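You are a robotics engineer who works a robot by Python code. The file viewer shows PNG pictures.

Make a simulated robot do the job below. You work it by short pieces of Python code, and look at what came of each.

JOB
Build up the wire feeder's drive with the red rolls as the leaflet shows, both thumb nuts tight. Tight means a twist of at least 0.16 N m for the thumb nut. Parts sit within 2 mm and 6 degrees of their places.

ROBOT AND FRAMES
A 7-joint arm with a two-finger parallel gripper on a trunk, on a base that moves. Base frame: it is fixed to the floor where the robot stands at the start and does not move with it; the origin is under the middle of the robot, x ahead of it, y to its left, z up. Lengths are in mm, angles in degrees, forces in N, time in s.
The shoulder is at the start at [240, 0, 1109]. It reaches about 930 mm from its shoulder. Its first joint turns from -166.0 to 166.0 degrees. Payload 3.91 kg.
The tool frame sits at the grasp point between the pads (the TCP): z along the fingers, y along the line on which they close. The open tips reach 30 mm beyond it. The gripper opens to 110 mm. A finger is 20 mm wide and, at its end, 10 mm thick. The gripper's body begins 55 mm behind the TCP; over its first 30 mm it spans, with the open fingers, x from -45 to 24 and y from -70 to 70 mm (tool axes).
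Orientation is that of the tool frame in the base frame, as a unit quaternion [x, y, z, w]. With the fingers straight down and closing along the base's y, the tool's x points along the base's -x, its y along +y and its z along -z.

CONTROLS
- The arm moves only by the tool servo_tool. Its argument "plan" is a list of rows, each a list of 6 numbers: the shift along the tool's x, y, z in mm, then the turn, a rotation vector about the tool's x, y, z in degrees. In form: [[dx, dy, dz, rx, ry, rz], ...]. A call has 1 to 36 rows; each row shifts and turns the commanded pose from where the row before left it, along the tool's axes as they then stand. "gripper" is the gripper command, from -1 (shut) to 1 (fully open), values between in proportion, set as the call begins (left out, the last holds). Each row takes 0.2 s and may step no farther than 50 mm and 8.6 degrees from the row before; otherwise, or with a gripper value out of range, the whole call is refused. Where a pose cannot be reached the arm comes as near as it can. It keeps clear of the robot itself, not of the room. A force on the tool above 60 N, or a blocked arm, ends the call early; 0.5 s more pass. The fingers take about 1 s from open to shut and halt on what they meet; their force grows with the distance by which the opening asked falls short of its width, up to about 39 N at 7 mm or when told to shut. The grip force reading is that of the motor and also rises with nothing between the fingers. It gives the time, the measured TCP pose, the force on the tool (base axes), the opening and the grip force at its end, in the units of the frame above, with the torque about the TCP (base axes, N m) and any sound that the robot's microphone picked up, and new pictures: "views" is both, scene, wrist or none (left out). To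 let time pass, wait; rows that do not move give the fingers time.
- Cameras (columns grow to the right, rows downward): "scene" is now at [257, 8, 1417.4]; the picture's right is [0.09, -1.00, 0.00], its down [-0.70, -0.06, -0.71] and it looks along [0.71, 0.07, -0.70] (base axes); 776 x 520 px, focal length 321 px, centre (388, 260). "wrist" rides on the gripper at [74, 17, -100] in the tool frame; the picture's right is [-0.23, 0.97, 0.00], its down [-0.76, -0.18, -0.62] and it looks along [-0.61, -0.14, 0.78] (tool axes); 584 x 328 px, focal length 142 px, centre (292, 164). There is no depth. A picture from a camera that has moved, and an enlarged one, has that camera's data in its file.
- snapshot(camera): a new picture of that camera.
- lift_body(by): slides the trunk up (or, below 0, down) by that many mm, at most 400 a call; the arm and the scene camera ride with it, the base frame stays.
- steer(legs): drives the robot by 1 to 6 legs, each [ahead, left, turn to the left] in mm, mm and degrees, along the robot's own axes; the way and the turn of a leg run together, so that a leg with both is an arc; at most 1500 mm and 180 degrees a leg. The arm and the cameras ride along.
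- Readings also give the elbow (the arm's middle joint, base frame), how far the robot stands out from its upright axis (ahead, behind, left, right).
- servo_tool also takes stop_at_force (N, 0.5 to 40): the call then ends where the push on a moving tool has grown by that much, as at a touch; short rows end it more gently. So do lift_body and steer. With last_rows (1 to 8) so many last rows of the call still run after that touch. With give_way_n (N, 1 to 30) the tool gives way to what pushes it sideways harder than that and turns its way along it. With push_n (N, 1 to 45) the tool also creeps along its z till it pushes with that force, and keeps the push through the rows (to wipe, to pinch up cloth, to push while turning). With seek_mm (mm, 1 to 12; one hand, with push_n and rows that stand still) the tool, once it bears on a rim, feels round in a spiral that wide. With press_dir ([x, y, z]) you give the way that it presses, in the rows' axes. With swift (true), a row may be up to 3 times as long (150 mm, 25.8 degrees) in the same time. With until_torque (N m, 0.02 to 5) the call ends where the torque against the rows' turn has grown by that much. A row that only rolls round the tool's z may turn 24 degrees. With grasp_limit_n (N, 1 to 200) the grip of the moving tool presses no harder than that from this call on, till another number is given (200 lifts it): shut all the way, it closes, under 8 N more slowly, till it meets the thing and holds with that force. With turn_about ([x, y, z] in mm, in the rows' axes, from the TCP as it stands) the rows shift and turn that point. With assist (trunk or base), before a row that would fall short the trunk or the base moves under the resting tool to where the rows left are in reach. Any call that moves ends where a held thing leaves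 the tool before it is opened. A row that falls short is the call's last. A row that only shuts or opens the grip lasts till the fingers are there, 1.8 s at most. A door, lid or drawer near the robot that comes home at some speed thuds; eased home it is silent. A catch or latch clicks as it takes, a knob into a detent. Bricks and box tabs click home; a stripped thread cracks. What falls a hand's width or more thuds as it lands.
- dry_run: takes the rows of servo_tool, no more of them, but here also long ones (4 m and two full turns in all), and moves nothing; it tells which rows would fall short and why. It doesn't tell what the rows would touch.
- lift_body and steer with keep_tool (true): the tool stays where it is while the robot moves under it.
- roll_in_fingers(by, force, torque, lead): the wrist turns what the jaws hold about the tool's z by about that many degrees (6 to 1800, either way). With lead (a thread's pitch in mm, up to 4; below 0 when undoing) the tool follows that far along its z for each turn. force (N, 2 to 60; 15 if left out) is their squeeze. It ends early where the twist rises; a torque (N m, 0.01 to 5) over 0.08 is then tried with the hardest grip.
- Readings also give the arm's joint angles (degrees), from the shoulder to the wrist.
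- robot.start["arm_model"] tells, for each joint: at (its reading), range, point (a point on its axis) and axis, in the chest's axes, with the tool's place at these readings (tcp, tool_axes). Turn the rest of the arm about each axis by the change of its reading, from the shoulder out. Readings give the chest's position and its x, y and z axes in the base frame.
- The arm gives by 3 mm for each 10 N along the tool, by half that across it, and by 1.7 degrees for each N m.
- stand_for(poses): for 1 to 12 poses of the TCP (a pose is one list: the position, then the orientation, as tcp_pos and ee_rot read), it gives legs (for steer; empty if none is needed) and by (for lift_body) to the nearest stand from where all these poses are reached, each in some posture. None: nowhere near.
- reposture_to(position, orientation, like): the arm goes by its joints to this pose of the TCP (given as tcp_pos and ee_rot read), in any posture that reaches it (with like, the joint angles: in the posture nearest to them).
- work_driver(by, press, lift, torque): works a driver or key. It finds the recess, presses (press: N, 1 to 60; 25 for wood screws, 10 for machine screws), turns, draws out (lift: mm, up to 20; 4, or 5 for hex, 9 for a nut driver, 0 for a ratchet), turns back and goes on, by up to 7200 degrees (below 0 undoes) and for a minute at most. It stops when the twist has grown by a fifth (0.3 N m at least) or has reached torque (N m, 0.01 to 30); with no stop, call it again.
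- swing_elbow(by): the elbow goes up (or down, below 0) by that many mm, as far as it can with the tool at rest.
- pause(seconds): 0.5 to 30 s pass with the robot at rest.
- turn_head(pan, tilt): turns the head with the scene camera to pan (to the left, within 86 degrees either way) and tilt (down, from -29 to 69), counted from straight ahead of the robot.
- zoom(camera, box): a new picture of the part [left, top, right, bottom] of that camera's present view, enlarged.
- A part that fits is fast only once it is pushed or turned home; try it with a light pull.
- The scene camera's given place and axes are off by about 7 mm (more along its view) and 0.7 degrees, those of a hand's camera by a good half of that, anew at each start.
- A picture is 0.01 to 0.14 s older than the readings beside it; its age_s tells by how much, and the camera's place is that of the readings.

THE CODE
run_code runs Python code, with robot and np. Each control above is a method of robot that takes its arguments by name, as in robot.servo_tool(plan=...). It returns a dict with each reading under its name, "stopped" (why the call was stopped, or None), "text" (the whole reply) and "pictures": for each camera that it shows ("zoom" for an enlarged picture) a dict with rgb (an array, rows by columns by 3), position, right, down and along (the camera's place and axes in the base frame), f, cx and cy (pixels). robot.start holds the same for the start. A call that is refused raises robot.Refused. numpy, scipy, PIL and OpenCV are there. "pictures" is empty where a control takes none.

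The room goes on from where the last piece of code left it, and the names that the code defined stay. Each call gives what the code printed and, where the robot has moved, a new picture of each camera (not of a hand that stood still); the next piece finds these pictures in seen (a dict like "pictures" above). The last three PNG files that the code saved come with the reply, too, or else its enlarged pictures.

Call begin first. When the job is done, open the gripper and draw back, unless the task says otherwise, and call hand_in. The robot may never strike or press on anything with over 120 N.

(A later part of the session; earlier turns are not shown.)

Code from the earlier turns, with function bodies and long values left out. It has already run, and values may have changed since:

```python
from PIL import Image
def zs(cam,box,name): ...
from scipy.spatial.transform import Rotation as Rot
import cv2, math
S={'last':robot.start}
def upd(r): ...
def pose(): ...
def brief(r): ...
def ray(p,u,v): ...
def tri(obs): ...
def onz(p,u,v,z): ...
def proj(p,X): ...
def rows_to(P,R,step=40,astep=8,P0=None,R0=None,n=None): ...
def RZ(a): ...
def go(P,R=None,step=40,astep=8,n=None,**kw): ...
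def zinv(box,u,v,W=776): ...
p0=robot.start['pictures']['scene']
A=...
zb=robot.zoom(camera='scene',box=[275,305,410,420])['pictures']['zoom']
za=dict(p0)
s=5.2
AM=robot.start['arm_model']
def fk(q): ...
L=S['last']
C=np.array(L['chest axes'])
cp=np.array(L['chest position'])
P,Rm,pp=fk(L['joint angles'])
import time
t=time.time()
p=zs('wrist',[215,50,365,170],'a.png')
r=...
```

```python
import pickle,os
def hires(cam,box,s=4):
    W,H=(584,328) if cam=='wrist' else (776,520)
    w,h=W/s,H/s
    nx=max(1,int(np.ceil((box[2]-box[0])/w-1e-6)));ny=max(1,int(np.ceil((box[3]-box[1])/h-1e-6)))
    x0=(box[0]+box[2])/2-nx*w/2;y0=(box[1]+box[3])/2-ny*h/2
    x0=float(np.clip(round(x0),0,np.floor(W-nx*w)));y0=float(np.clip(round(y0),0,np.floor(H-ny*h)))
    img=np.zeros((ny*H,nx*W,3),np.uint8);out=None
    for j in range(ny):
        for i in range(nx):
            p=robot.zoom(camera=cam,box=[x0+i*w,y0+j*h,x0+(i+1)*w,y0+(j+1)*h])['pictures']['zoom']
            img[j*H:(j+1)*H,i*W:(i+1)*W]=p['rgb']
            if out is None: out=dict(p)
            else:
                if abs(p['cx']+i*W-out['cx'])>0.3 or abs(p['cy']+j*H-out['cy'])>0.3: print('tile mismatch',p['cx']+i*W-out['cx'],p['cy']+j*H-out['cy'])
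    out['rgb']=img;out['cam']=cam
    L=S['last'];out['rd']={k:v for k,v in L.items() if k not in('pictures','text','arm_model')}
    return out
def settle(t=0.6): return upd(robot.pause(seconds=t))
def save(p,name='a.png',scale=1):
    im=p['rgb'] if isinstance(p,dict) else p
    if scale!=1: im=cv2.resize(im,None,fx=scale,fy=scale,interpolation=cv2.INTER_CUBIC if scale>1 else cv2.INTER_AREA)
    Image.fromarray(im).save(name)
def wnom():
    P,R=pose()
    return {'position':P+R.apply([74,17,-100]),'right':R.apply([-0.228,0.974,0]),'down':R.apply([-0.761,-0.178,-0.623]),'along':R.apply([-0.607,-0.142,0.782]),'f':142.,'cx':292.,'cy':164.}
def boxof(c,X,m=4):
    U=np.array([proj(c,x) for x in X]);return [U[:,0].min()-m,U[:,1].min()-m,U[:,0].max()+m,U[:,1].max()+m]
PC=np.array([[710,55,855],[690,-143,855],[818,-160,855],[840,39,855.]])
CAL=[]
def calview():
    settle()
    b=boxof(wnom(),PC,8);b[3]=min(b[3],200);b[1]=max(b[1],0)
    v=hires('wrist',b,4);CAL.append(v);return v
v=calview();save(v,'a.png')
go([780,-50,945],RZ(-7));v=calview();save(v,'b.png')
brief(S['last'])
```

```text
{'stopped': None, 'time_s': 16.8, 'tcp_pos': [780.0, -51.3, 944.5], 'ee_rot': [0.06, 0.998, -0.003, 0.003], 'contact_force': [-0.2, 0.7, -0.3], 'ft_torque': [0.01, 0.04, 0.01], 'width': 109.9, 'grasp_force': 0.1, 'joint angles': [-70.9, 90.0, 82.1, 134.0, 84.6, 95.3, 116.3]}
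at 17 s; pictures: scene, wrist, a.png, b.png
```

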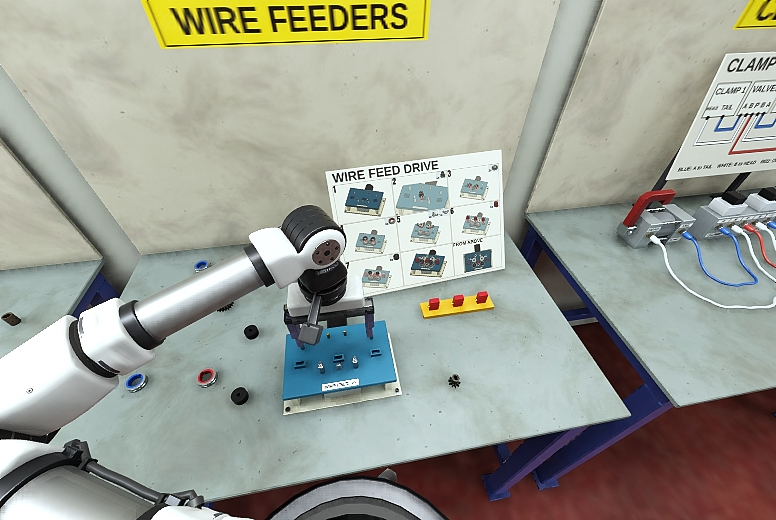

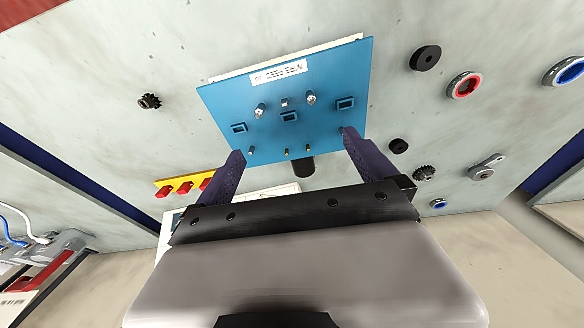

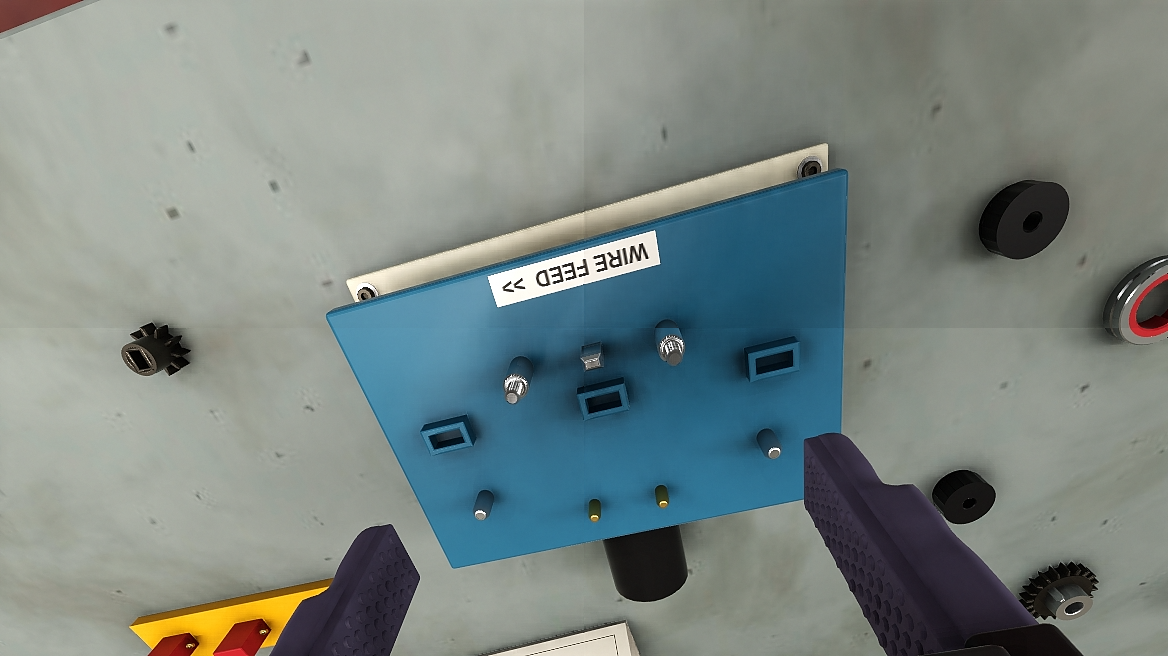

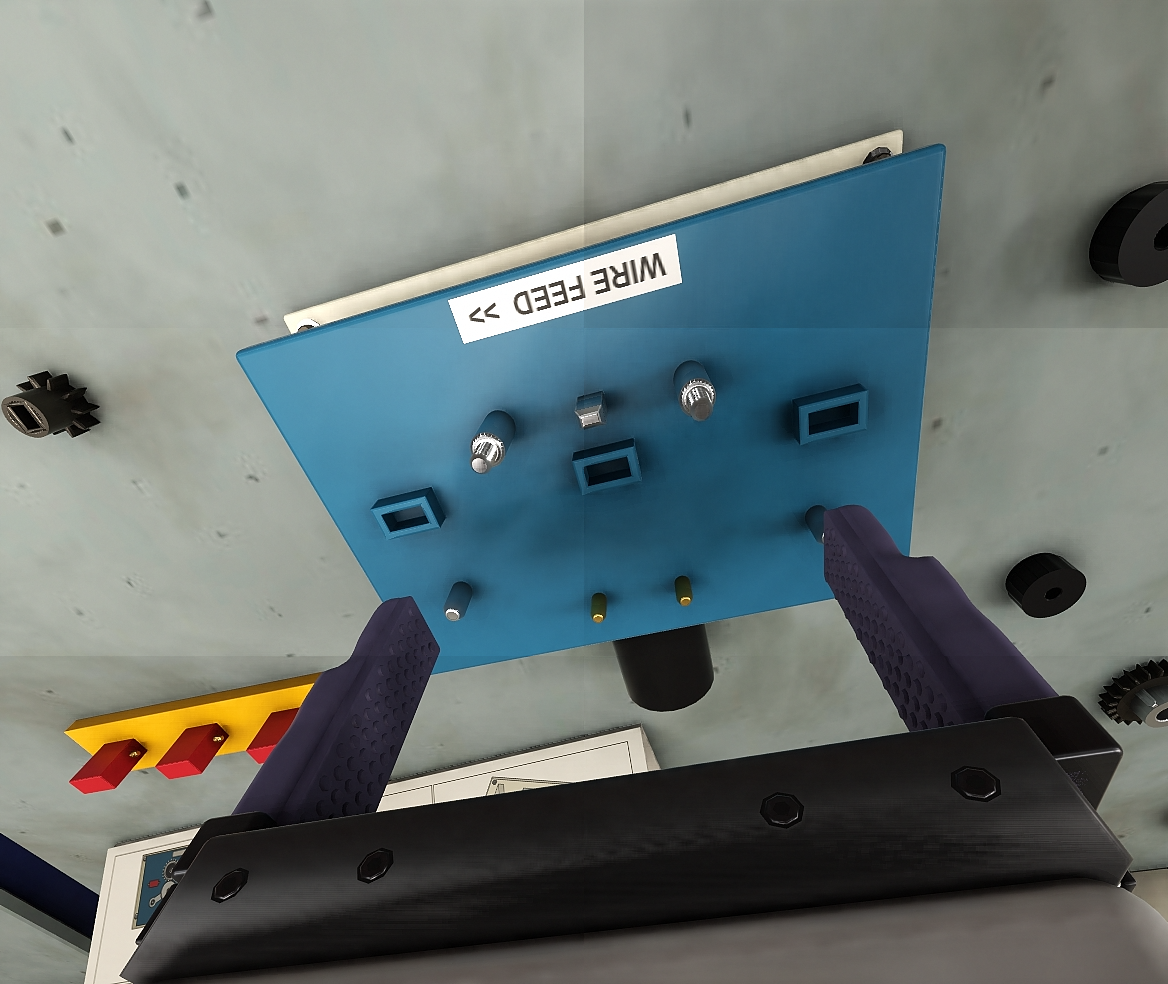

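```python
def RT(yaw,tx=0,ty=0): return RZ(yaw)*Rot.from_euler('xy',[tx,ty],degrees=True)
views=[([750,-50,950],RT(-7)),([790,-40,960],RT(-7,0,15)),([760,-60,960],RT(-45)),([780,-70,990],RT(-45,10,0)),([760,-40,955],RT(35)),([780,-30,1000],RT(35,-10,10)),([765,-30,955],RT(83)),([765,-60,990],RT(83,0,12)),([760,-40,955],RT(125)),([750,-40,1000],RT(125,8,10))]
for P,R in views:
    d=robot.dry_run(plan=rows_to(P,R))['text']
    if 'every row' not in d: print(P,d);continue
    r=go(P,R);v=calview();brief(S['last'])
save(CAL[-1],'a.png');save(CAL[-4],'b.png')
```

```text
{'stopped': None, 'time_s': 18.0, 'tcp_pos': [747.1, -50.0, 951.3], 'ee_rot': [0.059, 0.998, 0.002, -0.001], 'contact_force': [-0.3, 0.9, -0.4], 'ft_torque': [0.0, 0.03, 0.01], 'width': 109.9, 'grasp_force': 0.0, 'joint angles': [-73.0, 90.7, 80.6, 139.3, 82.4, 96.0, 112.9]}
{'stopped': None, 'time_s': 19.5, 'tcp_pos': [790.0, -39.9, 958.0], 'ee_rot': [0.059, 0.99, 0.005, -0.129], 'contact_force': [0.3, -0.5, 0.1], 'ft_torque': [-0.04, 0.0, 0.01], 'width': 109.9, 'grasp_force': 0.0, 'joint angles': [-66.6, 95.0, 84.6, 122.3, 70.2, 99.8, 122.5]}
{'stopped': None, 'time_s': 21.7, 'tcp_pos': [762.6, -60.6, 962.2], 'ee_rot': [0.384, 0.923, -0.001, -0.004], 'contact_force': [-0.3, 0.4, -0.2], 'ft_torque': [-0.01, -0.03, -0.02], 'width': 109.9, 'grasp_force': 0.0, 'joint angles': [-70.4, 94.4, 81.5, 136.1, 80.5, 93.0, 151.8]}
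{'stopped': None, 'time_s': 23.2, 'tcp_pos': [782.9, -70.5, 987.2], 'ee_rot': [0.383, 0.92, -0.079, -0.032], 'contact_force': [0.6, 0.1, 0.0], 'ft_torque': [0.0, 0.01, -0.01], 'width': 109.9, 'grasp_force': 0.1, 'joint angles': [-68.9, 92.4, 77.7, 128.2, 71.4, 94.2, 156.8]}
{'stopped': None, 'time_s': 26.3, 'tcp_pos': [756.1, -38.6, 956.1], 'ee_rot': [-0.301, 0.954, 0.002, 0.001], 'contact_force': [-0.4, 0.4, 0.0], 'ft_torque': [-0.01, -0.04, 0.02], 'width': 109.9, 'grasp_force': 0.1, 'joint angles': [-76.2, 103.6, 85.1, 138.1, 77.5, 83.4, 76.2]}
{'stopped': None, 'time_s': 27.8, 'tcp_pos': [779.5, -31.1, 999.7], 'ee_rot': [-0.29, 0.949, 0.053, -0.109], 'contact_force': [0.4, 0.7, -0.2], 'ft_torque': [0.01, 0.01, 0.01], 'width': 109.9, 'grasp_force': 0.1, 'joint angles': [-70.2, 105.9, 83.6, 123.7, 62.3, 94.8, 84.9]}
{'stopped': None, 'time_s': 30.2, 'tcp_pos': [764.4, -29.2, 953.0], 'ee_rot': [-0.663, 0.749, 0.001, 0.0], 'contact_force': [-0.8, -1.0, 0.6], 'ft_torque': [0.01, -0.01, -0.01], 'width': 109.9, 'grasp_force': 0.1, 'joint angles': [-77.4, 108.6, 87.5, 136.4, 75.1, 78.4, 31.9]}
{'stopped': None, 'time_s': 32.2, 'tcp_pos': [768.9, -59.9, 990.7], 'ee_rot': [-0.66, 0.744, -0.067, -0.078], 'contact_force': [-0.5, -0.2, -0.1], 'ft_torque': [-0.01, 0.01, -0.02], 'width': 109.9, 'grasp_force': 0.1, 'joint angles': [-78.6, 104.6, 80.5, 133.6, 66.1, 77.1, 35.0]}
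{'stopped': None, 'time_s': 34.5, 'tcp_pos': [757.7, -39.5, 956.0], 'ee_rot': [0.888, -0.459, 0.002, 0.001], 'contact_force': [-0.5, -0.4, -0.5], 'ft_torque': [0.02, -0.01, -0.01], 'width': 109.9, 'grasp_force': 0.1, 'joint angles': [-76.4, 107.0, 86.8, 137.8, 76.3, 79.3, -12.9]}
{'stopped': None, 'time_s': 35.8, 'tcp_pos': [751.1, -41.0, 998.0], 'ee_rot': [0.882, -0.458, 0.108, -0.023], 'contact_force': [0.1, 0.5, 0.1], 'ft_torque': [0.07, -0.01, 0.01], 'width': 109.9, 'grasp_force': 0.0, 'joint angles': [-84.5, 107.7, 76.0, 144.6, 78.8, 75.9, -15.2]}
at 36 s; pictures: scene, wrist, a.png, b.png
```

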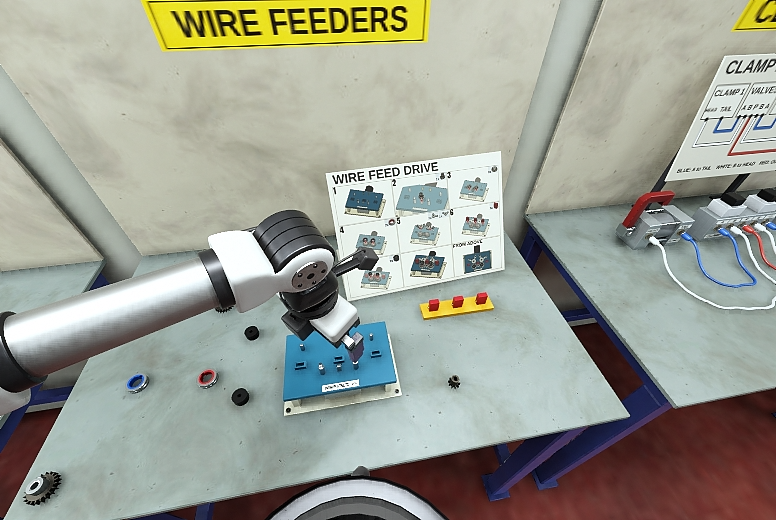

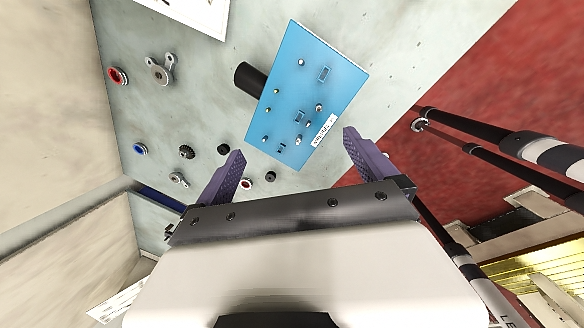

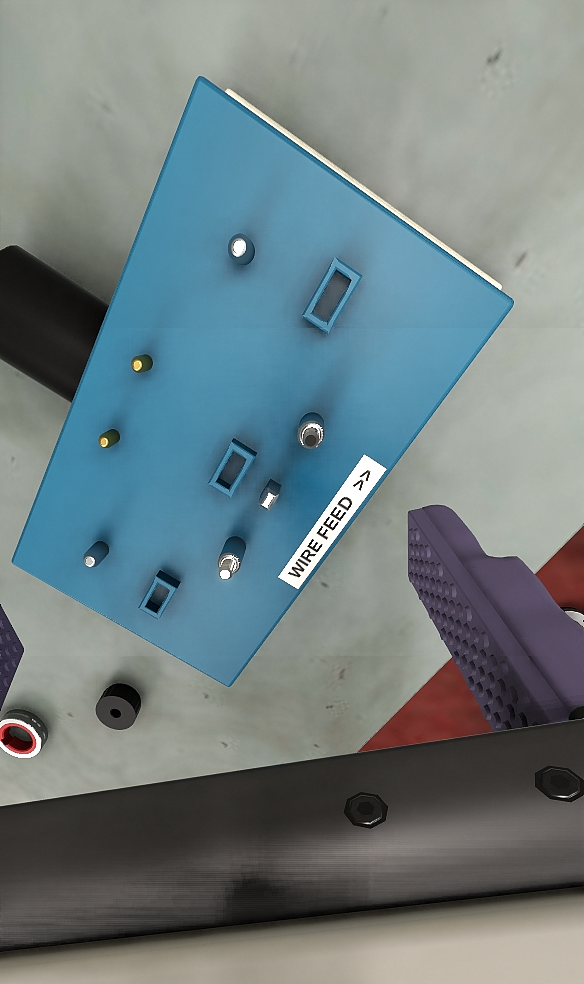

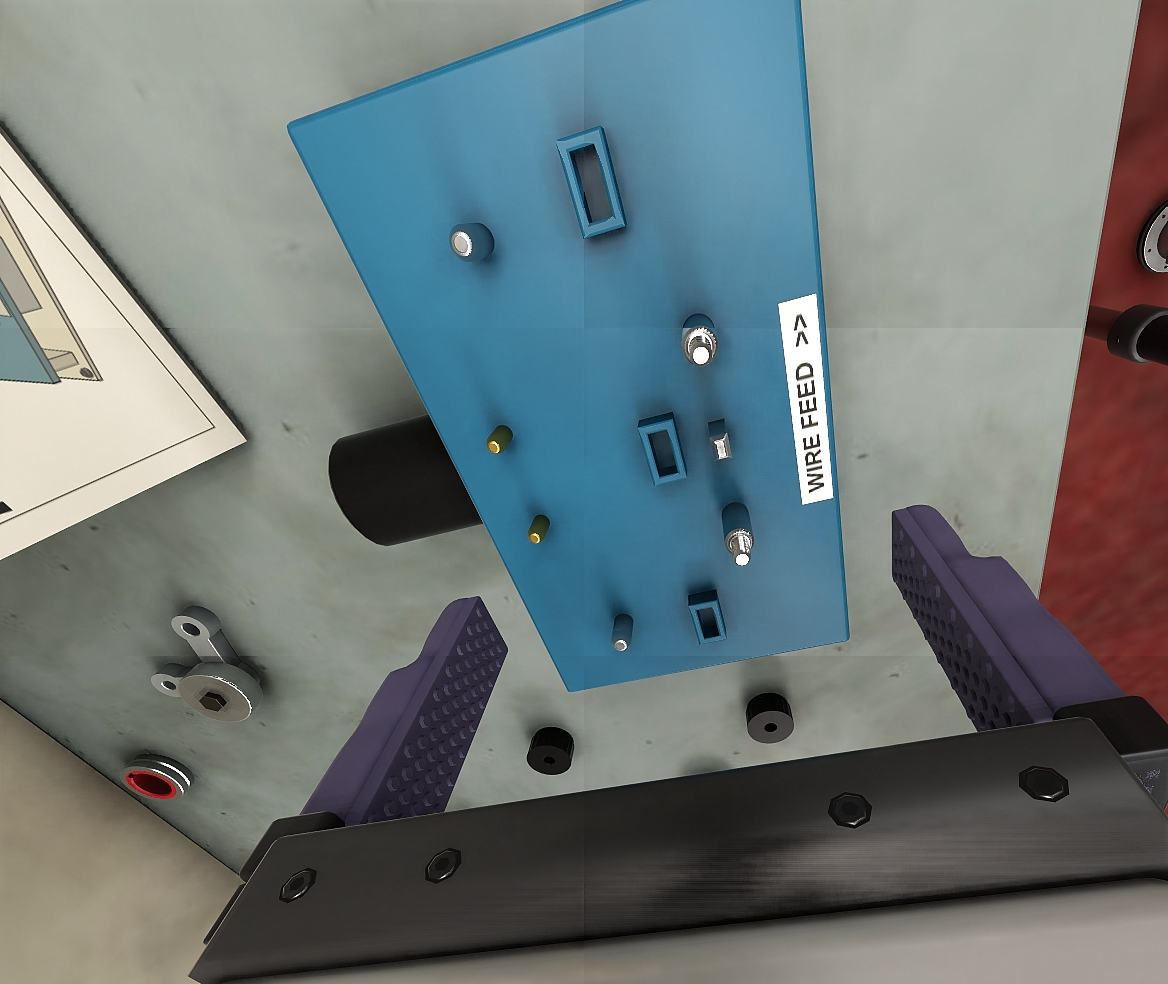

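```python
from scipy.optimize import least_squares
from scipy import ndimage as ndi
def camT(p):
    M=np.array([p['right'],p['down'],p['along']],float).T
    U,_,Vt=np.linalg.svd(M);T=np.eye(4);T[:3,:3]=U@Vt;T[:3,3]=p['position'];return T
def mkT(R,t):
    T=np.eye(4);T[:3,:3]=R.as_matrix() if isinstance(R,Rot) else R;T[:3,3]=t;return T
def dT(x): return mkT(Rot.from_rotvec(x[:3]),x[3:6])
inv=np.linalg.inv
def ap(T,X): return np.asarray(X,float)@T[:3,:3].T+T[:3,3]
def prj(v,T,X):
    Y=(np.asarray(X,float)-T[:3,3])@T[:3,:3]
    return np.stack([v['cx']+v['f']*Y[...,0]/Y[...,2],v['cy']+v['f']*Y[...,1]/Y[...,2]],-1)
def rays(v,T,U):
    U=np.asarray(U,float)
    d=np.stack([(U[...,0]-v['cx'])/v['f'],(U[...,1]-v['cy'])/v['f'],np.ones(U.shape[:-1])],-1)@T[:3,:3].T
    return d/np.linalg.norm(d,axis=-1,keepdims=True)
def hitz(v,T,U,z):
    d=rays(v,T,U);return T[:3,3]+d*((z-T[2,3])/d[...,2])[...,None]
def samp(ch,U): return ndi.map_coordinates(ch,[U[...,1]-0.5,U[...,0]-0.5],order=1,mode='nearest')
def findedge(ch,U,N,k,pol,thr):
    # pol=+1: channel falls along N ; -1 rises ; 0 either
    s=np.arange(-k-2,k+2.01,0.25);Tn=np.stack([-N[:,1],N[:,0]],1)
    pr=sum(samp(ch,U[:,None]+s[None,:,None]*N[:,None]+o*Tn[:,None]) for o in(-1,0,1))/3
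    g=-ndi.gaussian_filter1d(pr,3,axis=1,order=1,mode='nearest')*4
    g=np.abs(g) if pol==0 else g*pol
    gi=g[:,8:-8];i=gi.argmax(1)+8;a=np.arange(len(U))
    den=g[a,i-1]-2*g[a,i]+g[a,i+1];off=np.where(den<-1e-9,0.5*(g[a,i-1]-g[a,i+1])/np.minimum(den,-1e-9),0)
    d=s[i]+np.clip(off,-1,1)*0.25
    H,W=ch.shape
    ok=(g[a,i]>thr)&(i>8)&(i<len(s)-9)&(U[:,0]>k+3)&(U[:,0]<W-k-3)&(U[:,1]>k+3)&(U[:,1]<H-k-3)
    return U+d[:,None]*N,ok,g[a,i]
def chans(v):
    if 'ch' not in v:
        I=v['rgb'].astype(np.float32)
        v['ch']={'BR':I[...,2]-I[...,0],'R':I[...,0],'Y':I@np.array([.3,.59,.11],np.float32),'RG':I[...,0]-I[...,1]}
    return v['ch']
PM=dict(L=200.,W=130.,T=8.,b=1.0,l0=-35.,l1=35.,m0=-63.,m1=-47.)
def platelines(PM,c):
    L,W,T,b=PM['L']/2,PM['W']/2,PM['T'],PM['b'];out=[]
    for n,e,h in (((1,0),L,W),((-1,0),L,W),((0,1),W,L),((0,-1),W,L)):
        n=np.array([*n,0.]);t=np.array([-n[1],n[0],0])
        z=-(T-b) if c@n>e else -b
        out.append((n*(e-b)+[0,0,z],t,n,h-6,b,'BR'))
    mu=(PM['l0']+PM['l1'])/2;mv=(PM['m0']+PM['m1'])/2;hu=(PM['l1']-PM['l0'])/2;hv=(PM['m1']-PM['m0'])/2
    for n,e,h in (((1,0),hu,hv),((-1,0),hu,hv),((0,1),hv,hu),((0,-1),hv,hu)):
        n=np.array([*n,0.]);t=np.array([-n[1],n[0],0])
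        out.append((np.array([mu,mv,0.1])+n*e,t,n,h-1.5,0,'lab'))
    return out
def detect_plate(v,T,k,use=range(8),PM=PM):
    ch=chans(v);E=[]
    for j,(p,t,n,h,b,kind) in enumerate(platelines(PM,T[:3,3])):
        if j not in use: E.append(np.zeros((0,2)));continue
        s=np.linspace(-h,h,max(6,int(h*0.6)));X=p+s[:,None]*t+n*b
        U=prj(v,T,X);D=prj(v,T,X+t*.1)-U;D/=np.linalg.norm(D,axis=1,keepdims=True);N=np.stack([-D[:,1],D[:,0]],1)
        N*=np.sign(((prj(v,T,X+n*.1)-U)*N).sum(1))[:,None]
        if kind=='BR':
            Q,ok,g=findedge(ch['BR'],U,N,k,1,10)
            ok&=samp(ch['BR'],Q+N*4)<12; ok&=samp(ch['BR'],Q-N*4)>35; ok&=samp(ch['R'],Q+N*4)>90
            Q2,ok2,g=findedge(ch['Y'],Q,N,1.5,-1,6);Q=Q2;ok&=ok2
        else:
            Q,ok,g=findedge(ch['BR'],U,N,k,-1,10)
            ok&=samp(ch['BR'],Q+N*3)>25;ok&=samp(ch['R'],Q-N*2)>150
            Q2,ok2,g=findedge(ch['Y'],Q,N,1.5,1,6);Q=Q2;ok&=ok2
        E.append(Q[ok])
    return E
def plate_res(v,T,E,PM):
    c=T[:3,3];R=[]
    for (p,t,n,h,b,kind),Q in zip(platelines(PM,c),E):
        if len(Q)==0: continue
        d=rays(v,T,Q);m=np.cross(d,t);sn=np.linalg.norm(m,axis=1);m/=sn[:,None];m*=np.sign(m@n)[:,None]
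        dist=m@(c-p)-b
        w=p-c;w=w-t*(w@t);rng=np.linalg.norm(w)/sn
        R.append(dist/rng*568)
    return np.concatenate(R) if R else np.zeros(0)
def fit_plate(v,T0,ks=(25,8,3),use=range(8),verbose=False):
    T=T0.copy()
    for k in ks:
        E=detect_plate(v,T,k,use=[j for j in use if j<4 or k<15]);Tb=T.copy()
        def f(x):
            Tn=Tb@dT(x);e=inv(T0)@Tn
            return np.concatenate([plate_res(v,Tn,E,PM),Rot.from_matrix(e[:3,:3]).as_rotvec()/0.02,e[:3,3]/10])
        s=least_squares(f,np.zeros(6),loss='soft_l1',f_scale=0.4,x_scale=[.005]*3+[1]*3);T=Tb@dT(s.x)
    v['E']=E;r=plate_res(v,T,E,PM)
    if verbose: print([len(e) for e in E],'med res',np.round(np.median(np.abs(r)),2))
    return T
yawP=-6.7
TP=mkT(Rot.from_euler('z',yawP-90,degrees=True),[764.5,-52,855])
for v in CAL:
    v['T']=fit_plate(v,inv(TP)@camT(v),ks=(30,20,16),use=range(4),verbose=True)
def rect(v,T,z,box,ppm=6):
    xs=np.arange(box[0],box[2],1/ppm)+.5/ppm;ys=np.arange(box[3],box[1],-1/ppm)-.5/ppm
    X=np.stack([*np.meshgrid(xs,ys),np.full((len(ys),len(xs)),z,float)],-1)
    U=(prj(v,T,X)-0.5).astype(np.float32)
    return cv2.remap(v['rgb'],U[...,0],U[...,1],cv2.INTER_CUBIC)
save(np.vstack([rect(CAL[i],CAL[i]['T'],0,[-110,-75,110,75],4) for i in (0,8)]),'a.png')
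```

```text
[35, 27, 36, 27, 0, 0, 0, 0] med res 0.07
[25, 33, 35, 53, 0, 0, 0, 0] med res 0.06
[24, 24, 38, 39, 0, 0, 0, 0] med res 0.08
[22, 21, 36, 56, 0, 0, 0, 0] med res 0.02
[35, 32, 41, 55, 0, 0, 0, 0] med res 0.04
[35, 10, 40, 48, 0, 0, 0, 0] med res 0.03
[35, 26, 37, 46, 0, 0, 0, 0] med res 0.13
[35, 34, 37, 56, 0, 0, 0, 0] med res 0.04
[21, 33, 41, 54, 0, 0, 0, 0] med res 0.06
[35, 35, 40, 56, 0, 0, 0, 0] med res 0.07
[26, 27, 37, 39, 0, 0, 0, 0] med res 0.1
[35, 35, 38, 47, 0, 0, 0, 0] med res 0.06
at 36 s; pictures: a.png
```

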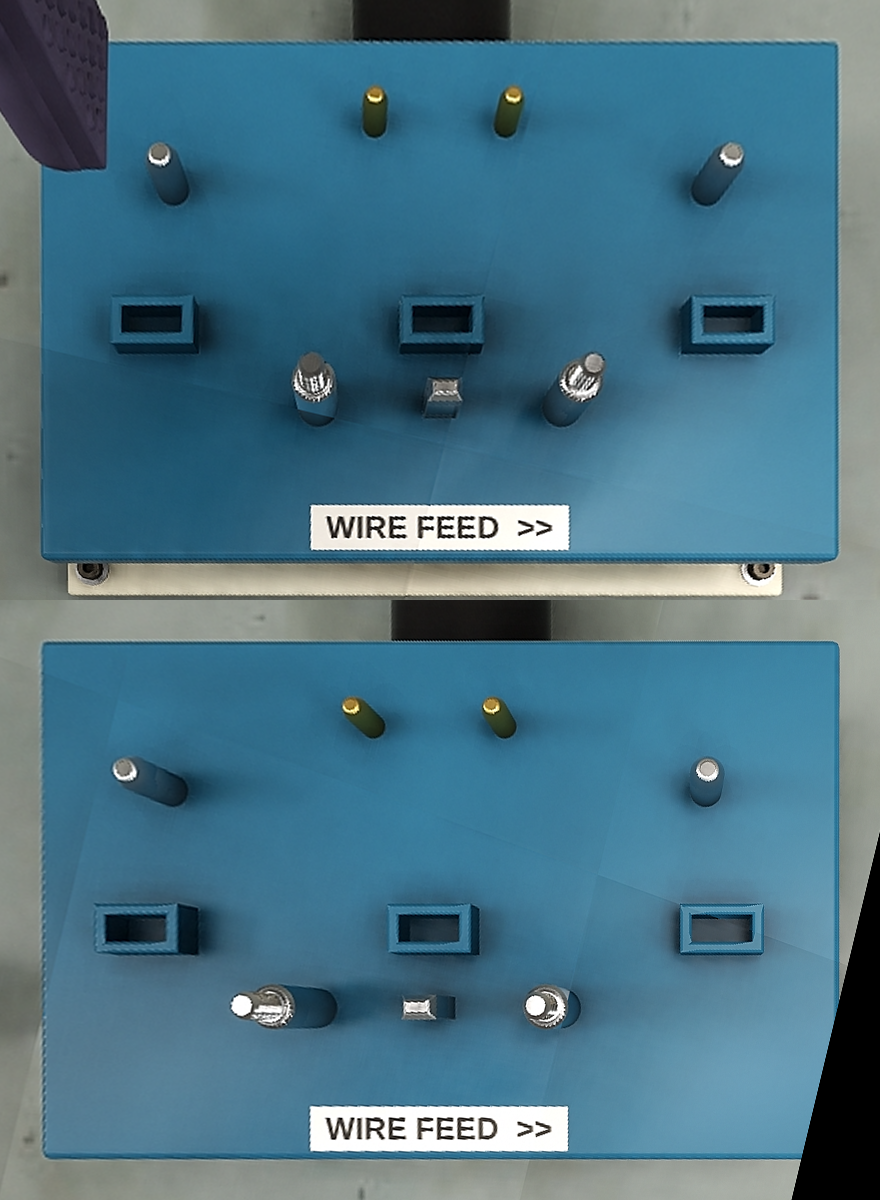

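```python
PM.update(l0=-32.4,l1=32.4,m0=-62.4,m1=-51.3)
for v in CAL: v['T']=fit_plate(v,v['T'],ks=(6,3))
keys=['W','T','b','l0','l1','m0','m1']
def f(x):
    pm=dict(PM);pm.update(zip(keys,x[:7]))
    return np.concatenate([plate_res(v,v['T']@dT(x[7+6*i:13+6*i]),v['E'],pm) for i,v in enumerate(CAL)])
s=least_squares(f,np.r_[[PM[k] for k in keys],np.zeros(6*len(CAL))],loss='soft_l1',f_scale=0.3,x_scale=[1]*7+([.005]*3+[1]*3)*len(CAL))
PM.update(zip(keys,s.x[:7]));print(PM,np.median(np.abs(s.fun)))
for i,v in enumerate(CAL): v['T']=v['T']@dT(s.x[7+6*i:13+6*i])
def toolT(rd): return mkT(Rot.from_quat(rd['ee_rot']),rd['tcp_pos'])
# nominal mount from the readings
Ms=[inv(toolT(v['rd']))@camT(v) for v in CAL]
print(np.round([m[:3,3] for m in Ms],1))
X0=mkT(Rot.from_matrix([m[:3,:3] for m in Ms]).mean(),np.mean([m[:3,3] for m in Ms],0));print(np.round(X0,3))
def he(x,mode):
    X=X0@dT(x[:6]);Tp=TP@mkT(Rot.from_rotvec([x[11],x[12],x[6]]),x[7:10]);R=[]
    for v in CAL:
        Tc=v['T'].copy();Tc[:3,3]*=x[10]
        meas=toolT(v['rd']) if mode=='tcp' else camT(v)@inv(X0)
        e=inv(meas)@Tp@Tc@inv(X)
        R.append(np.r_[np.degrees(Rot.from_matrix(e[:3,:3]).as_rotvec())/0.2,e[:3,3]/0.6])
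    return np.array(R),X,Tp
for mode in('cam','tcp'):
    s=least_squares(lambda x:np.r_[he(x,mode)[0].ravel(),x[11:13]/0.0005],np.r_[np.zeros(10),1,0,0])
    R,X,Tp=he(s.x,mode);print(mode,np.round(s.x,4));print(np.round(R*[.2,.2,.2,.6,.6,.6],2));print(np.round(X,4),np.round(Tp,4))
    print('sd',np.round(np.sqrt(np.diag(inv(s.jac.T@s.jac))),4))
```

```text
{'L': 200.0, 'W': np.float64(129.99294472903122), 'T': np.float64(10.255415921033126), 'b': np.float64(2.108652332497894), 'l0': np.float64(-32.09907396287807), 'l1': np.float64(32.08146287562395), 'm0': np.float64(-62.60550538737389), 'm1': np.float64(-51.48465788303586)} 0.04575579945314971
[[  75.4   19.6 -100.9]
 [  74.1   17.3  -99.6]
 [  73.1   17.7  -98.8]
 [  74.2   16.7 -100. ]
 [  73.4   16.5  -98.4]
 [  74.8   16.   -99.4]
 [  73.6   18.   -98.4]
 [  73.    17.3  -98.2]
 [  73.3   16.3 -101.2]
 [  73.8   18.1 -100.2]
 [  72.7   16.5  -98.5]
 [  72.7   16.3  -99.8]]
[[ -0.228  -0.762  -0.607  73.679]
 [  0.974  -0.178  -0.142  17.195]
 [ -0.     -0.623   0.782 -99.432]
 [  0.      0.      0.      1.   ]]
cam [-9.0000e-04  2.9000e-03 -3.0000e-04  1.0892e+00 -2.6325e+00 -7.2684e+00
  4.5000e-03 -3.9634e+00  7.9516e+00  7.2747e+00  9.9880e-01 -2.0000e-04
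 -1.0000e-04]
[[-0.11  0.03  0.02 -0.41 -0.66  1.1 ]
 [ 0.02 -0.02  0.01 -0.5   0.36 -0.17]
 [-0.08 -0.02 -0.05  0.26 -0.39 -0.17]
 [-0.07 -0.09  0.03 -0.09  0.23  0.05]
 [ 0.03 -0.02  0.   -0.07  0.77  0.76]
 [-0.    0.09 -0.04  0.54 -0.6  -0.08]
 [ 0.02 -0.05 -0.04  0.03 -0.31 -0.57]
 [-0.04 -0.08 -0.01  0.23  0.33 -0.41]
 [ 0.22  0.03 -0.01  0.19  0.42  0.74]
 [ 0.15  0.03  0.13 -0.35 -0.01 -0.24]
 [-0.08 -0.01 -0.02  0.53 -0.11 -0.15]
 [-0.06  0.12 -0.01 -0.36 -0.02 -0.85]]
[[-2.257000e-01 -7.613000e-01 -6.079000e-01  7.984510e+01]
 [ 9.742000e-01 -1.778000e-01 -1.390000e-01  1.975520e+01]
 [-2.200000e-03 -6.236000e-01  7.817000e-01 -1.034781e+02]
 [ 0.000000e+00  0.000000e+00  0.000000e+00  1.000000e+00]] [[-1.122000e-01  9.937000e-01  2.000000e-04  7.728597e+02]
 [-9.937000e-01 -1.122000e-01  0.000000e+00 -4.899140e+01]
 [ 1.000000e-04 -2.000000e-04  1.000000e+00  8.622747e+02]
 [ 0.000000e+00  0.000000e+00  0.000000e+00  1.000000e+00]]
sd [1.1000e-03 3.9000e-03 5.5000e-03 4.9580e-01 8.3570e-01 1.4459e+00
 6.6000e-03 2.2940e-01 2.2800e-01 1.5493e+00 6.7000e-03 5.0000e-04
 5.0000e-04]
tcp [-1.1000e-03  8.4000e-03 -8.0000e-03  3.1300e-02 -3.2288e+00 -5.6967e+00
  1.4100e-02 -3.3892e+00  8.2572e+00  6.8916e+00  9.9310e-01 -4.0000e-04
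  1.0000e-04]
[[ 0.01 -0.09 -0.13  0.55  1.24 -0.44]
 [-0.1   0.1  -0.05 -0.15  0.51 -0.29]
 [-0.14  0.    0.05 -0.83 -0.42  0.38]
 [ 0.04 -0.03  0.1   0.2  -0.56 -0.61]
 [-0.11  0.01 -0.03 -1.11  0.53  1.78]
 [-0.13 -0.15 -0.07  0.81 -1.09 -0.12]
 [-0.02 -0.08  0.03  0.19 -0.07  0.34]
 [ 0.19 -0.03  0.03 -0.38 -0.29  0.82]
 [ 0.1   0.09 -0.09  0.65 -0.15 -1.  ]
 [ 0.18 -0.02  0.04  0.02  0.96 -0.81]
 [-0.02  0.08  0.16  0.55 -0.57  0.8 ]
 [-0.01  0.13 -0.04 -0.5  -0.1  -0.84]]
[[-2.16400e-01 -7.62900e-01 -6.09200e-01  7.95869e+01]
 [ 9.76300e-01 -1.70200e-01 -1.33700e-01  1.86086e+01]
 [-1.70000e-03 -6.23700e-01  7.81600e-01 -1.01877e+02]
 [ 0.00000e+00  0.00000e+00  0.00000e+00  1.00000e+00]] [[-1.027000e-01  9.947000e-01  4.000000e-04  7.730962e+02]
 [-9.947000e-01 -1.027000e-01 -1.000000e-04 -4.959730e+01]
 [-1.000000e-04 -4.000000e-04  1.000000e+00  8.618916e+02]
 [ 0.000000e+00  0.000000e+00  0.000000e+00  1.000000e+00]]
sd [1.1000e-03 3.9000e-03 5.5000e-03 4.9410e-01 8.3510e-01 1.4459e+00
 6.6000e-03 2.2930e-01 2.2800e-01 1.5493e+00 6.7000e-03 5.0000e-04
 5.0000e-04]
at 36 s; pictures: none, as the robot has not moved
```

```python
def he2(x,views):
    X=X0@dT(x[:6]);Tp=TP@mkT(Rot.from_rotvec([0,0,x[6]]),x[7:10]);R=[]
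    for v in views:
        for meas,sd in((toolT(v['rd']),0.7),(camT(v)@inv(X0),0.55)):
            e=inv(meas)@Tp@v['T']@inv(X)
            R.append(np.r_[np.degrees(Rot.from_matrix(e[:3,:3]).as_rotvec())/0.1,e[:3,3]/sd])
    return np.array(R),X,Tp
s=least_squares(lambda x:he2(x,CAL)[0].ravel(),np.zeros(10));R,XC,TPL=he2(s.x,CAL)
print(np.round(XC,4),np.round(TPL,4),np.round(np.sqrt(np.diag(inv(s.jac.T@s.jac))),4),R.std())
def rpick(v,T,z,xy): 
    return T[:3,3],(np.array([*xy,z])-T[:3,3])/np.linalg.norm(np.array([*xy,z])-T[:3,3])
def tri2(L):
    A=np.zeros((3,3));b=np.zeros(3)
    for o,d in L: M=np.eye(3)-np.outer(d,d);A+=M;b+=M@o
    X=np.linalg.solve(A,b);return X,np.round([np.linalg.norm(np.cross(X-o,d)) for o,d in L],2)
def px(a): return (a[0]/4-110,75-(a[1]%600)/4)
F={'stL':((311,364),(242,1005)),'stR':((594,363),(541,1005)),'pvL':((160,153),(124,770)),'pvR':((731,153),(707,770)),'brL':((375,94),(350,705)),'brR':((513,94),(491,705)),'shaft':((444,386),(418,1007)),'soL':((153,318),(136,928)),'soM':((442,318),(429,928)),'soR':((732,318),(721,928))}
F3={}
for k,(a,b) in F.items():
    F3[k],e=tri2([rpick(CAL[0],CAL[0]['T'],0,px(a)),rpick(CAL[8],CAL[8]['T'],0,px(b))]);print(k,np.round(F3[k],2),e)
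def grid(im,box,ppm,step=5):
    im=im.copy()
    for x in np.arange(np.ceil(box[0]/step)*step,box[2],step):
        u=int(round((x-box[0])*ppm));im[:5,max(u-1,0):u+1]=(255,255,0);im[-5:,max(u-1,0):u+1]=(255,255,0)
    for y in np.arange(np.ceil(box[1]/step)*step,box[3],step):
        u=int(round((box[3]-y)*ppm));im[max(u-1,0):u+1,:5]=(255,255,0);im[max(u-1,0):u+1,-5:]=(255,255,0)
    return im
def cross(im,c=(255,0,255)):
    im=im.copy();h,w=im.shape[:2];im[h//2,::4]=c;im[::4,w//2]=c;return im
rows=[]
for k in ['stL','stR','pvL','pvR','brL','brR','shaft','soM']:
    x,y,z=F3[k];rows.append(np.hstack([cross(rect(CAL[i],CAL[i]['T'],z,[x-12,y-8,x+12,y+8],8)[:128,:192]) for i in (2,4,6,8,10,3)]))
save(np.vstack(rows),'a.png')
```

```text
[[-2.227000e-01 -7.617000e-01 -6.084000e-01  7.998660e+01]
 [ 9.749000e-01 -1.753000e-01 -1.374000e-01  1.942790e+01]
 [-2.000000e-03 -6.238000e-01  7.816000e-01 -1.032283e+02]
 [ 0.000000e+00  0.000000e+00  0.000000e+00  1.000000e+00]] [[-1.091000e-01  9.940000e-01  0.000000e+00  7.730185e+02]
 [-9.940000e-01 -1.091000e-01  0.000000e+00 -4.923050e+01]
 [ 0.000000e+00  0.000000e+00  1.000000e+00  8.617863e+02]
 [ 0.000000e+00  0.000000e+00  0.000000e+00  1.000000e+00]] [4.0000e-04 1.6000e-03 2.2000e-03 2.3650e-01 5.9190e-01 8.2530e-01
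 2.7000e-03 1.5430e-01 1.5080e-01 1.0032e+00] 0.9013890876438406
stL [-30.45 -27.05  33.72] [0.01 0.01]
stR [ 30.92 -26.7   32.34] [0.39 0.39]
pvL [-66.14  26.75  18.06] [0.11 0.11]
pvR [66.13 27.   17.48] [0.2 0.2]
brL [-16.45  42.95  14.12] [0.04 0.04]
brR [16.11 43.19 13.65] [0.01 0.01]
shaft [ -0.19 -26.79  16.3 ] [0.37 0.37]
soL [-69.71  -8.02   9.08] [0.11 0.11]
soM [-0.11 -7.87  8.48] [0.2 0.2]
soR [69.73 -7.93  8.77] [0.17 0.17]
at 36 s; pictures: a.png
```

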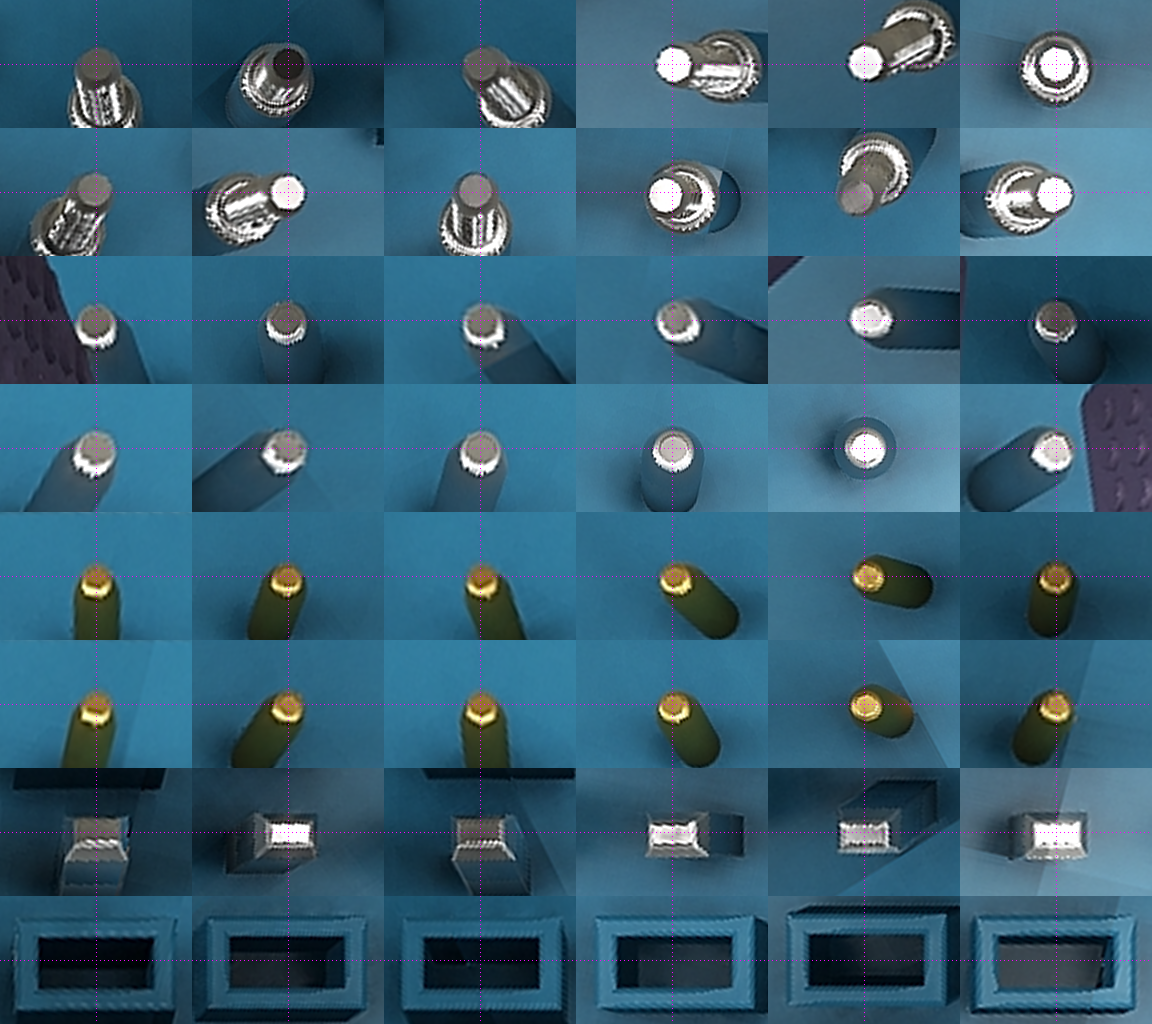

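```python
def avgT(Ts,w):
    w=np.array(w,float)/np.sum(w)
    return mkT(Rot.from_matrix([t[:3,:3] for t in Ts]).mean(weights=w),sum(t[:3,3]*a for t,a in zip(Ts,w)))
def tT(v): return avgT([toolT(v['rd']),camT(v)@inv(X0)],[1,1.6])
def wT(v): return tT(v)@XC
def wcam():
    P,R=pose();return mkT(R,P)@XC
W0={'f':142.,'cx':292.,'cy':164.}
def look(X,rad=30,s=6,pause=True):
    if pause: settle()
    X=np.array(X,float)
    U=prj(W0,wcam(),X+np.array([[a,b,c] for a in(-rad,rad) for b in(-rad,rad) for c in(-rad/3,rad/3)]))
    v=hires('wrist',[*U.min(0),*U.max(0)],s);v['W']=wT(v);return v
print(hitz(CAL[0],TPL@CAL[0]['T'],[140,358],822))
go([740,-150,980],RZ(-7))
go([700,-260,880],RZ(-7));v1=look([685,-262,812],22)
go([685,-245,880],RZ(83));v2=look([685,-262,812],22)
brief(S['last'])
save(v1,'a.png');save(v2,'b.png')
```

```text
[ 686.81747262 -255.93165095  822.        ]
{'stopped': None, 'time_s': 45.6, 'tcp_pos': [683.4, -247.4, 880.7], 'ee_rot': [-0.664, 0.748, 0.0, 0.0], 'contact_force': [-0.1, 0.1, 0.3], 'ft_torque': [0.03, -0.01, 0.0], 'width': 109.9, 'grasp_force': 0.0, 'joint angles': [-34.1, 91.6, 97.1, 137.1, 94.1, 84.0, -13.5]}
at 46 s; pictures: scene, wrist, a.png, b.png
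```

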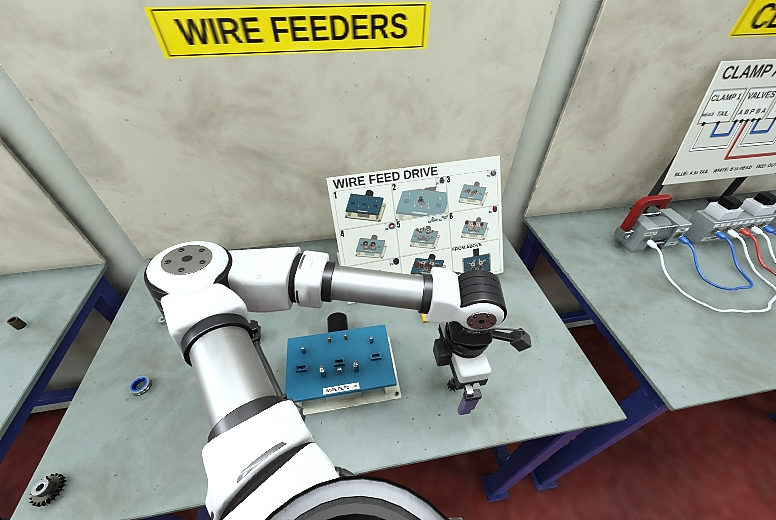

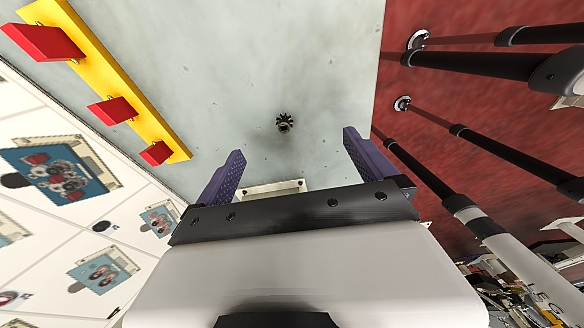

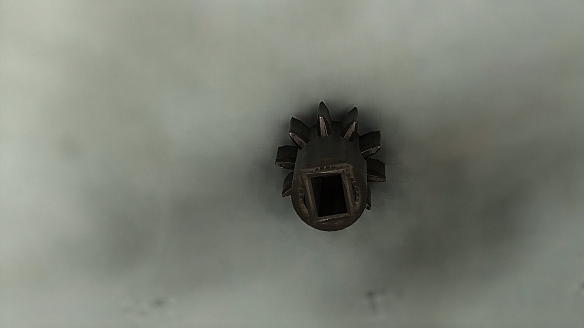

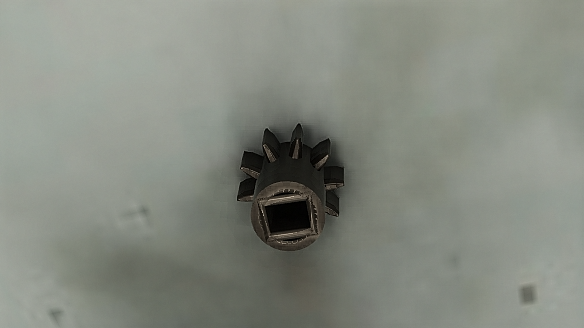

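```python
def triv(L): return tri2([(v['W'][:3,3],rays(v,v['W'],np.array(u,float))) for v,u in L])
X,e=triv([(v1,(329,195)),(v2,(288,216))]);print(X,e)
print('table',triv([(v1,(582,288)),(v2,(527,294))]),triv([(v1,(376,298)),(v2,(56,315))]))
def gam(im,g=0.55): return (255*(im/255.)**g).astype(np.uint8)
def rc(v,T,X,r=16,ppm=12,g=0.6):
    im=rect(v,T,X[2],[X[0]-r,X[1]-r,X[0]+r,X[1]+r],ppm)[:int(2*r*ppm),:int(2*r*ppm)]
    return cross(gam(im,g))
save(np.hstack([rc(v,v['W'],X,18,14) for v in(v1,v2)]),'a.png')
print(S['last']['text'])
```

```text
[ 687.35399194 -256.7769579   820.64568546] [0.18 0.18]
table (array([ 662.92246607, -238.9324987 ,  888.14424252]), array([25.95, 25.95])) (array([ 726.0275989 , -256.58821384,  824.86452336]), array([14.05, 14.05]))
time_s: 45.6
tcp_pos: [683.4, -247.4, 880.7]
ee_rot: [-0.664, 0.748, 0.0, 0.0]
contact_force: [-0.1, 0.1, 0.3]
mean force: [-0.13, 0.15, -0.15]
ft_torque: [0.03, -0.01, 0.0]
width: 109.9
grasp_force: 0.0
joint angles: [-34.1, 91.6, 97.1, 137.1, 94.1, 84.0, -13.5]
elbow: [773.9, 101.9, 1126.2]
trunk travel left (down, up): [-635.0, 47.0]
robot x, y, heading: [194.8, -0.7, -7.3]
stands out: [619.0, 340.0, 340.0, 340.0]
chest position: [336.8, -18.9, 1119.2]
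chest axes: [[0.9923, -0.1239, 0.0], [0.1239, 0.9923, 0.0], [0.0, 0.0, 1.0]]
head pan, tilt: [-10.1, 45.0]
at 46 s; pictures: a.png
```

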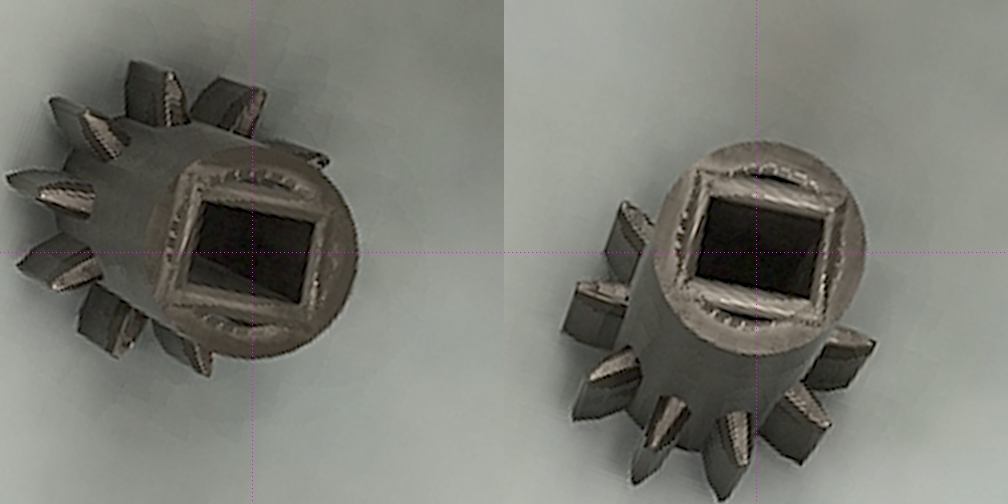

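```python
v=CAL[1]
def hitplane(v,T,U,ax,val):
    d=rays(v,T,np.array(U,float));return T[:3,3]+d*((val-T[ax,3])/d[...,ax])[...,None]
for n,u in dict(inner_tip_near=(825,508),inner_tip_far=(823,573)).items(): print(n,hitplane(v,XC,u,1,55))
for n,u in dict(inner_tip_near=(413,597),inner_tip_far=(440,649)).items(): print(n,hitplane(v,XC,u,1,-55))
for u in [(862,508),(905,557),(933,557),(975,610),(1055,695)]: print(u,hitplane(v,XC,u,0,8))
r=upd(robot.servo_tool(plan=[[0]*6]*6,gripper=-0.4));brief(r)
settle();vf=hires('wrist',[243,110,341,205],6);save(gam(vf['rgb']),'a.png')
p=zs('scene',[420,340,520,425],'b.png')
```

```text
inner_tip_near [12.9625376  55.         25.73443997]
inner_tip_far [-6.67163778 55.         27.80705458]
inner_tip_near [  9.6925062  -55.          29.65256619]
inner_tip_far [ -8.56273992 -55.          29.13081925]
(862, 508) [ 8.         65.59292976 31.28358444]
(905, 557) [ 8.         66.29534469  5.75860503]
(933, 557) [ 8.         71.21779664  3.74695963]
(975, 610) [  8.          70.45693632 -16.03242492]
(1055, 695) [  8.          71.15347677 -39.38963345]
{'stopped': None, 'time_s': 47.7, 'tcp_pos': [683.4, -247.5, 880.7], 'ee_rot': [-0.664, 0.748, 0.0, 0.0], 'contact_force': [0.7, -0.1, -0.5], 'ft_torque': [-0.01, -0.01, -0.01], 'width': 33.1, 'grasp_force': 0.0, 'joint angles': [-34.1, 91.6, 97.1, 137.1, 94.1, 84.0, -13.5]}
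tile mismatch 0.3000000000000682 0.0
tile mismatch 0.3000000000000682 0.19999999999998863
tile mismatch 0.3000000000000682 0.30000000000001137
at 48 s; pictures: scene, wrist, a.png, b.png
```

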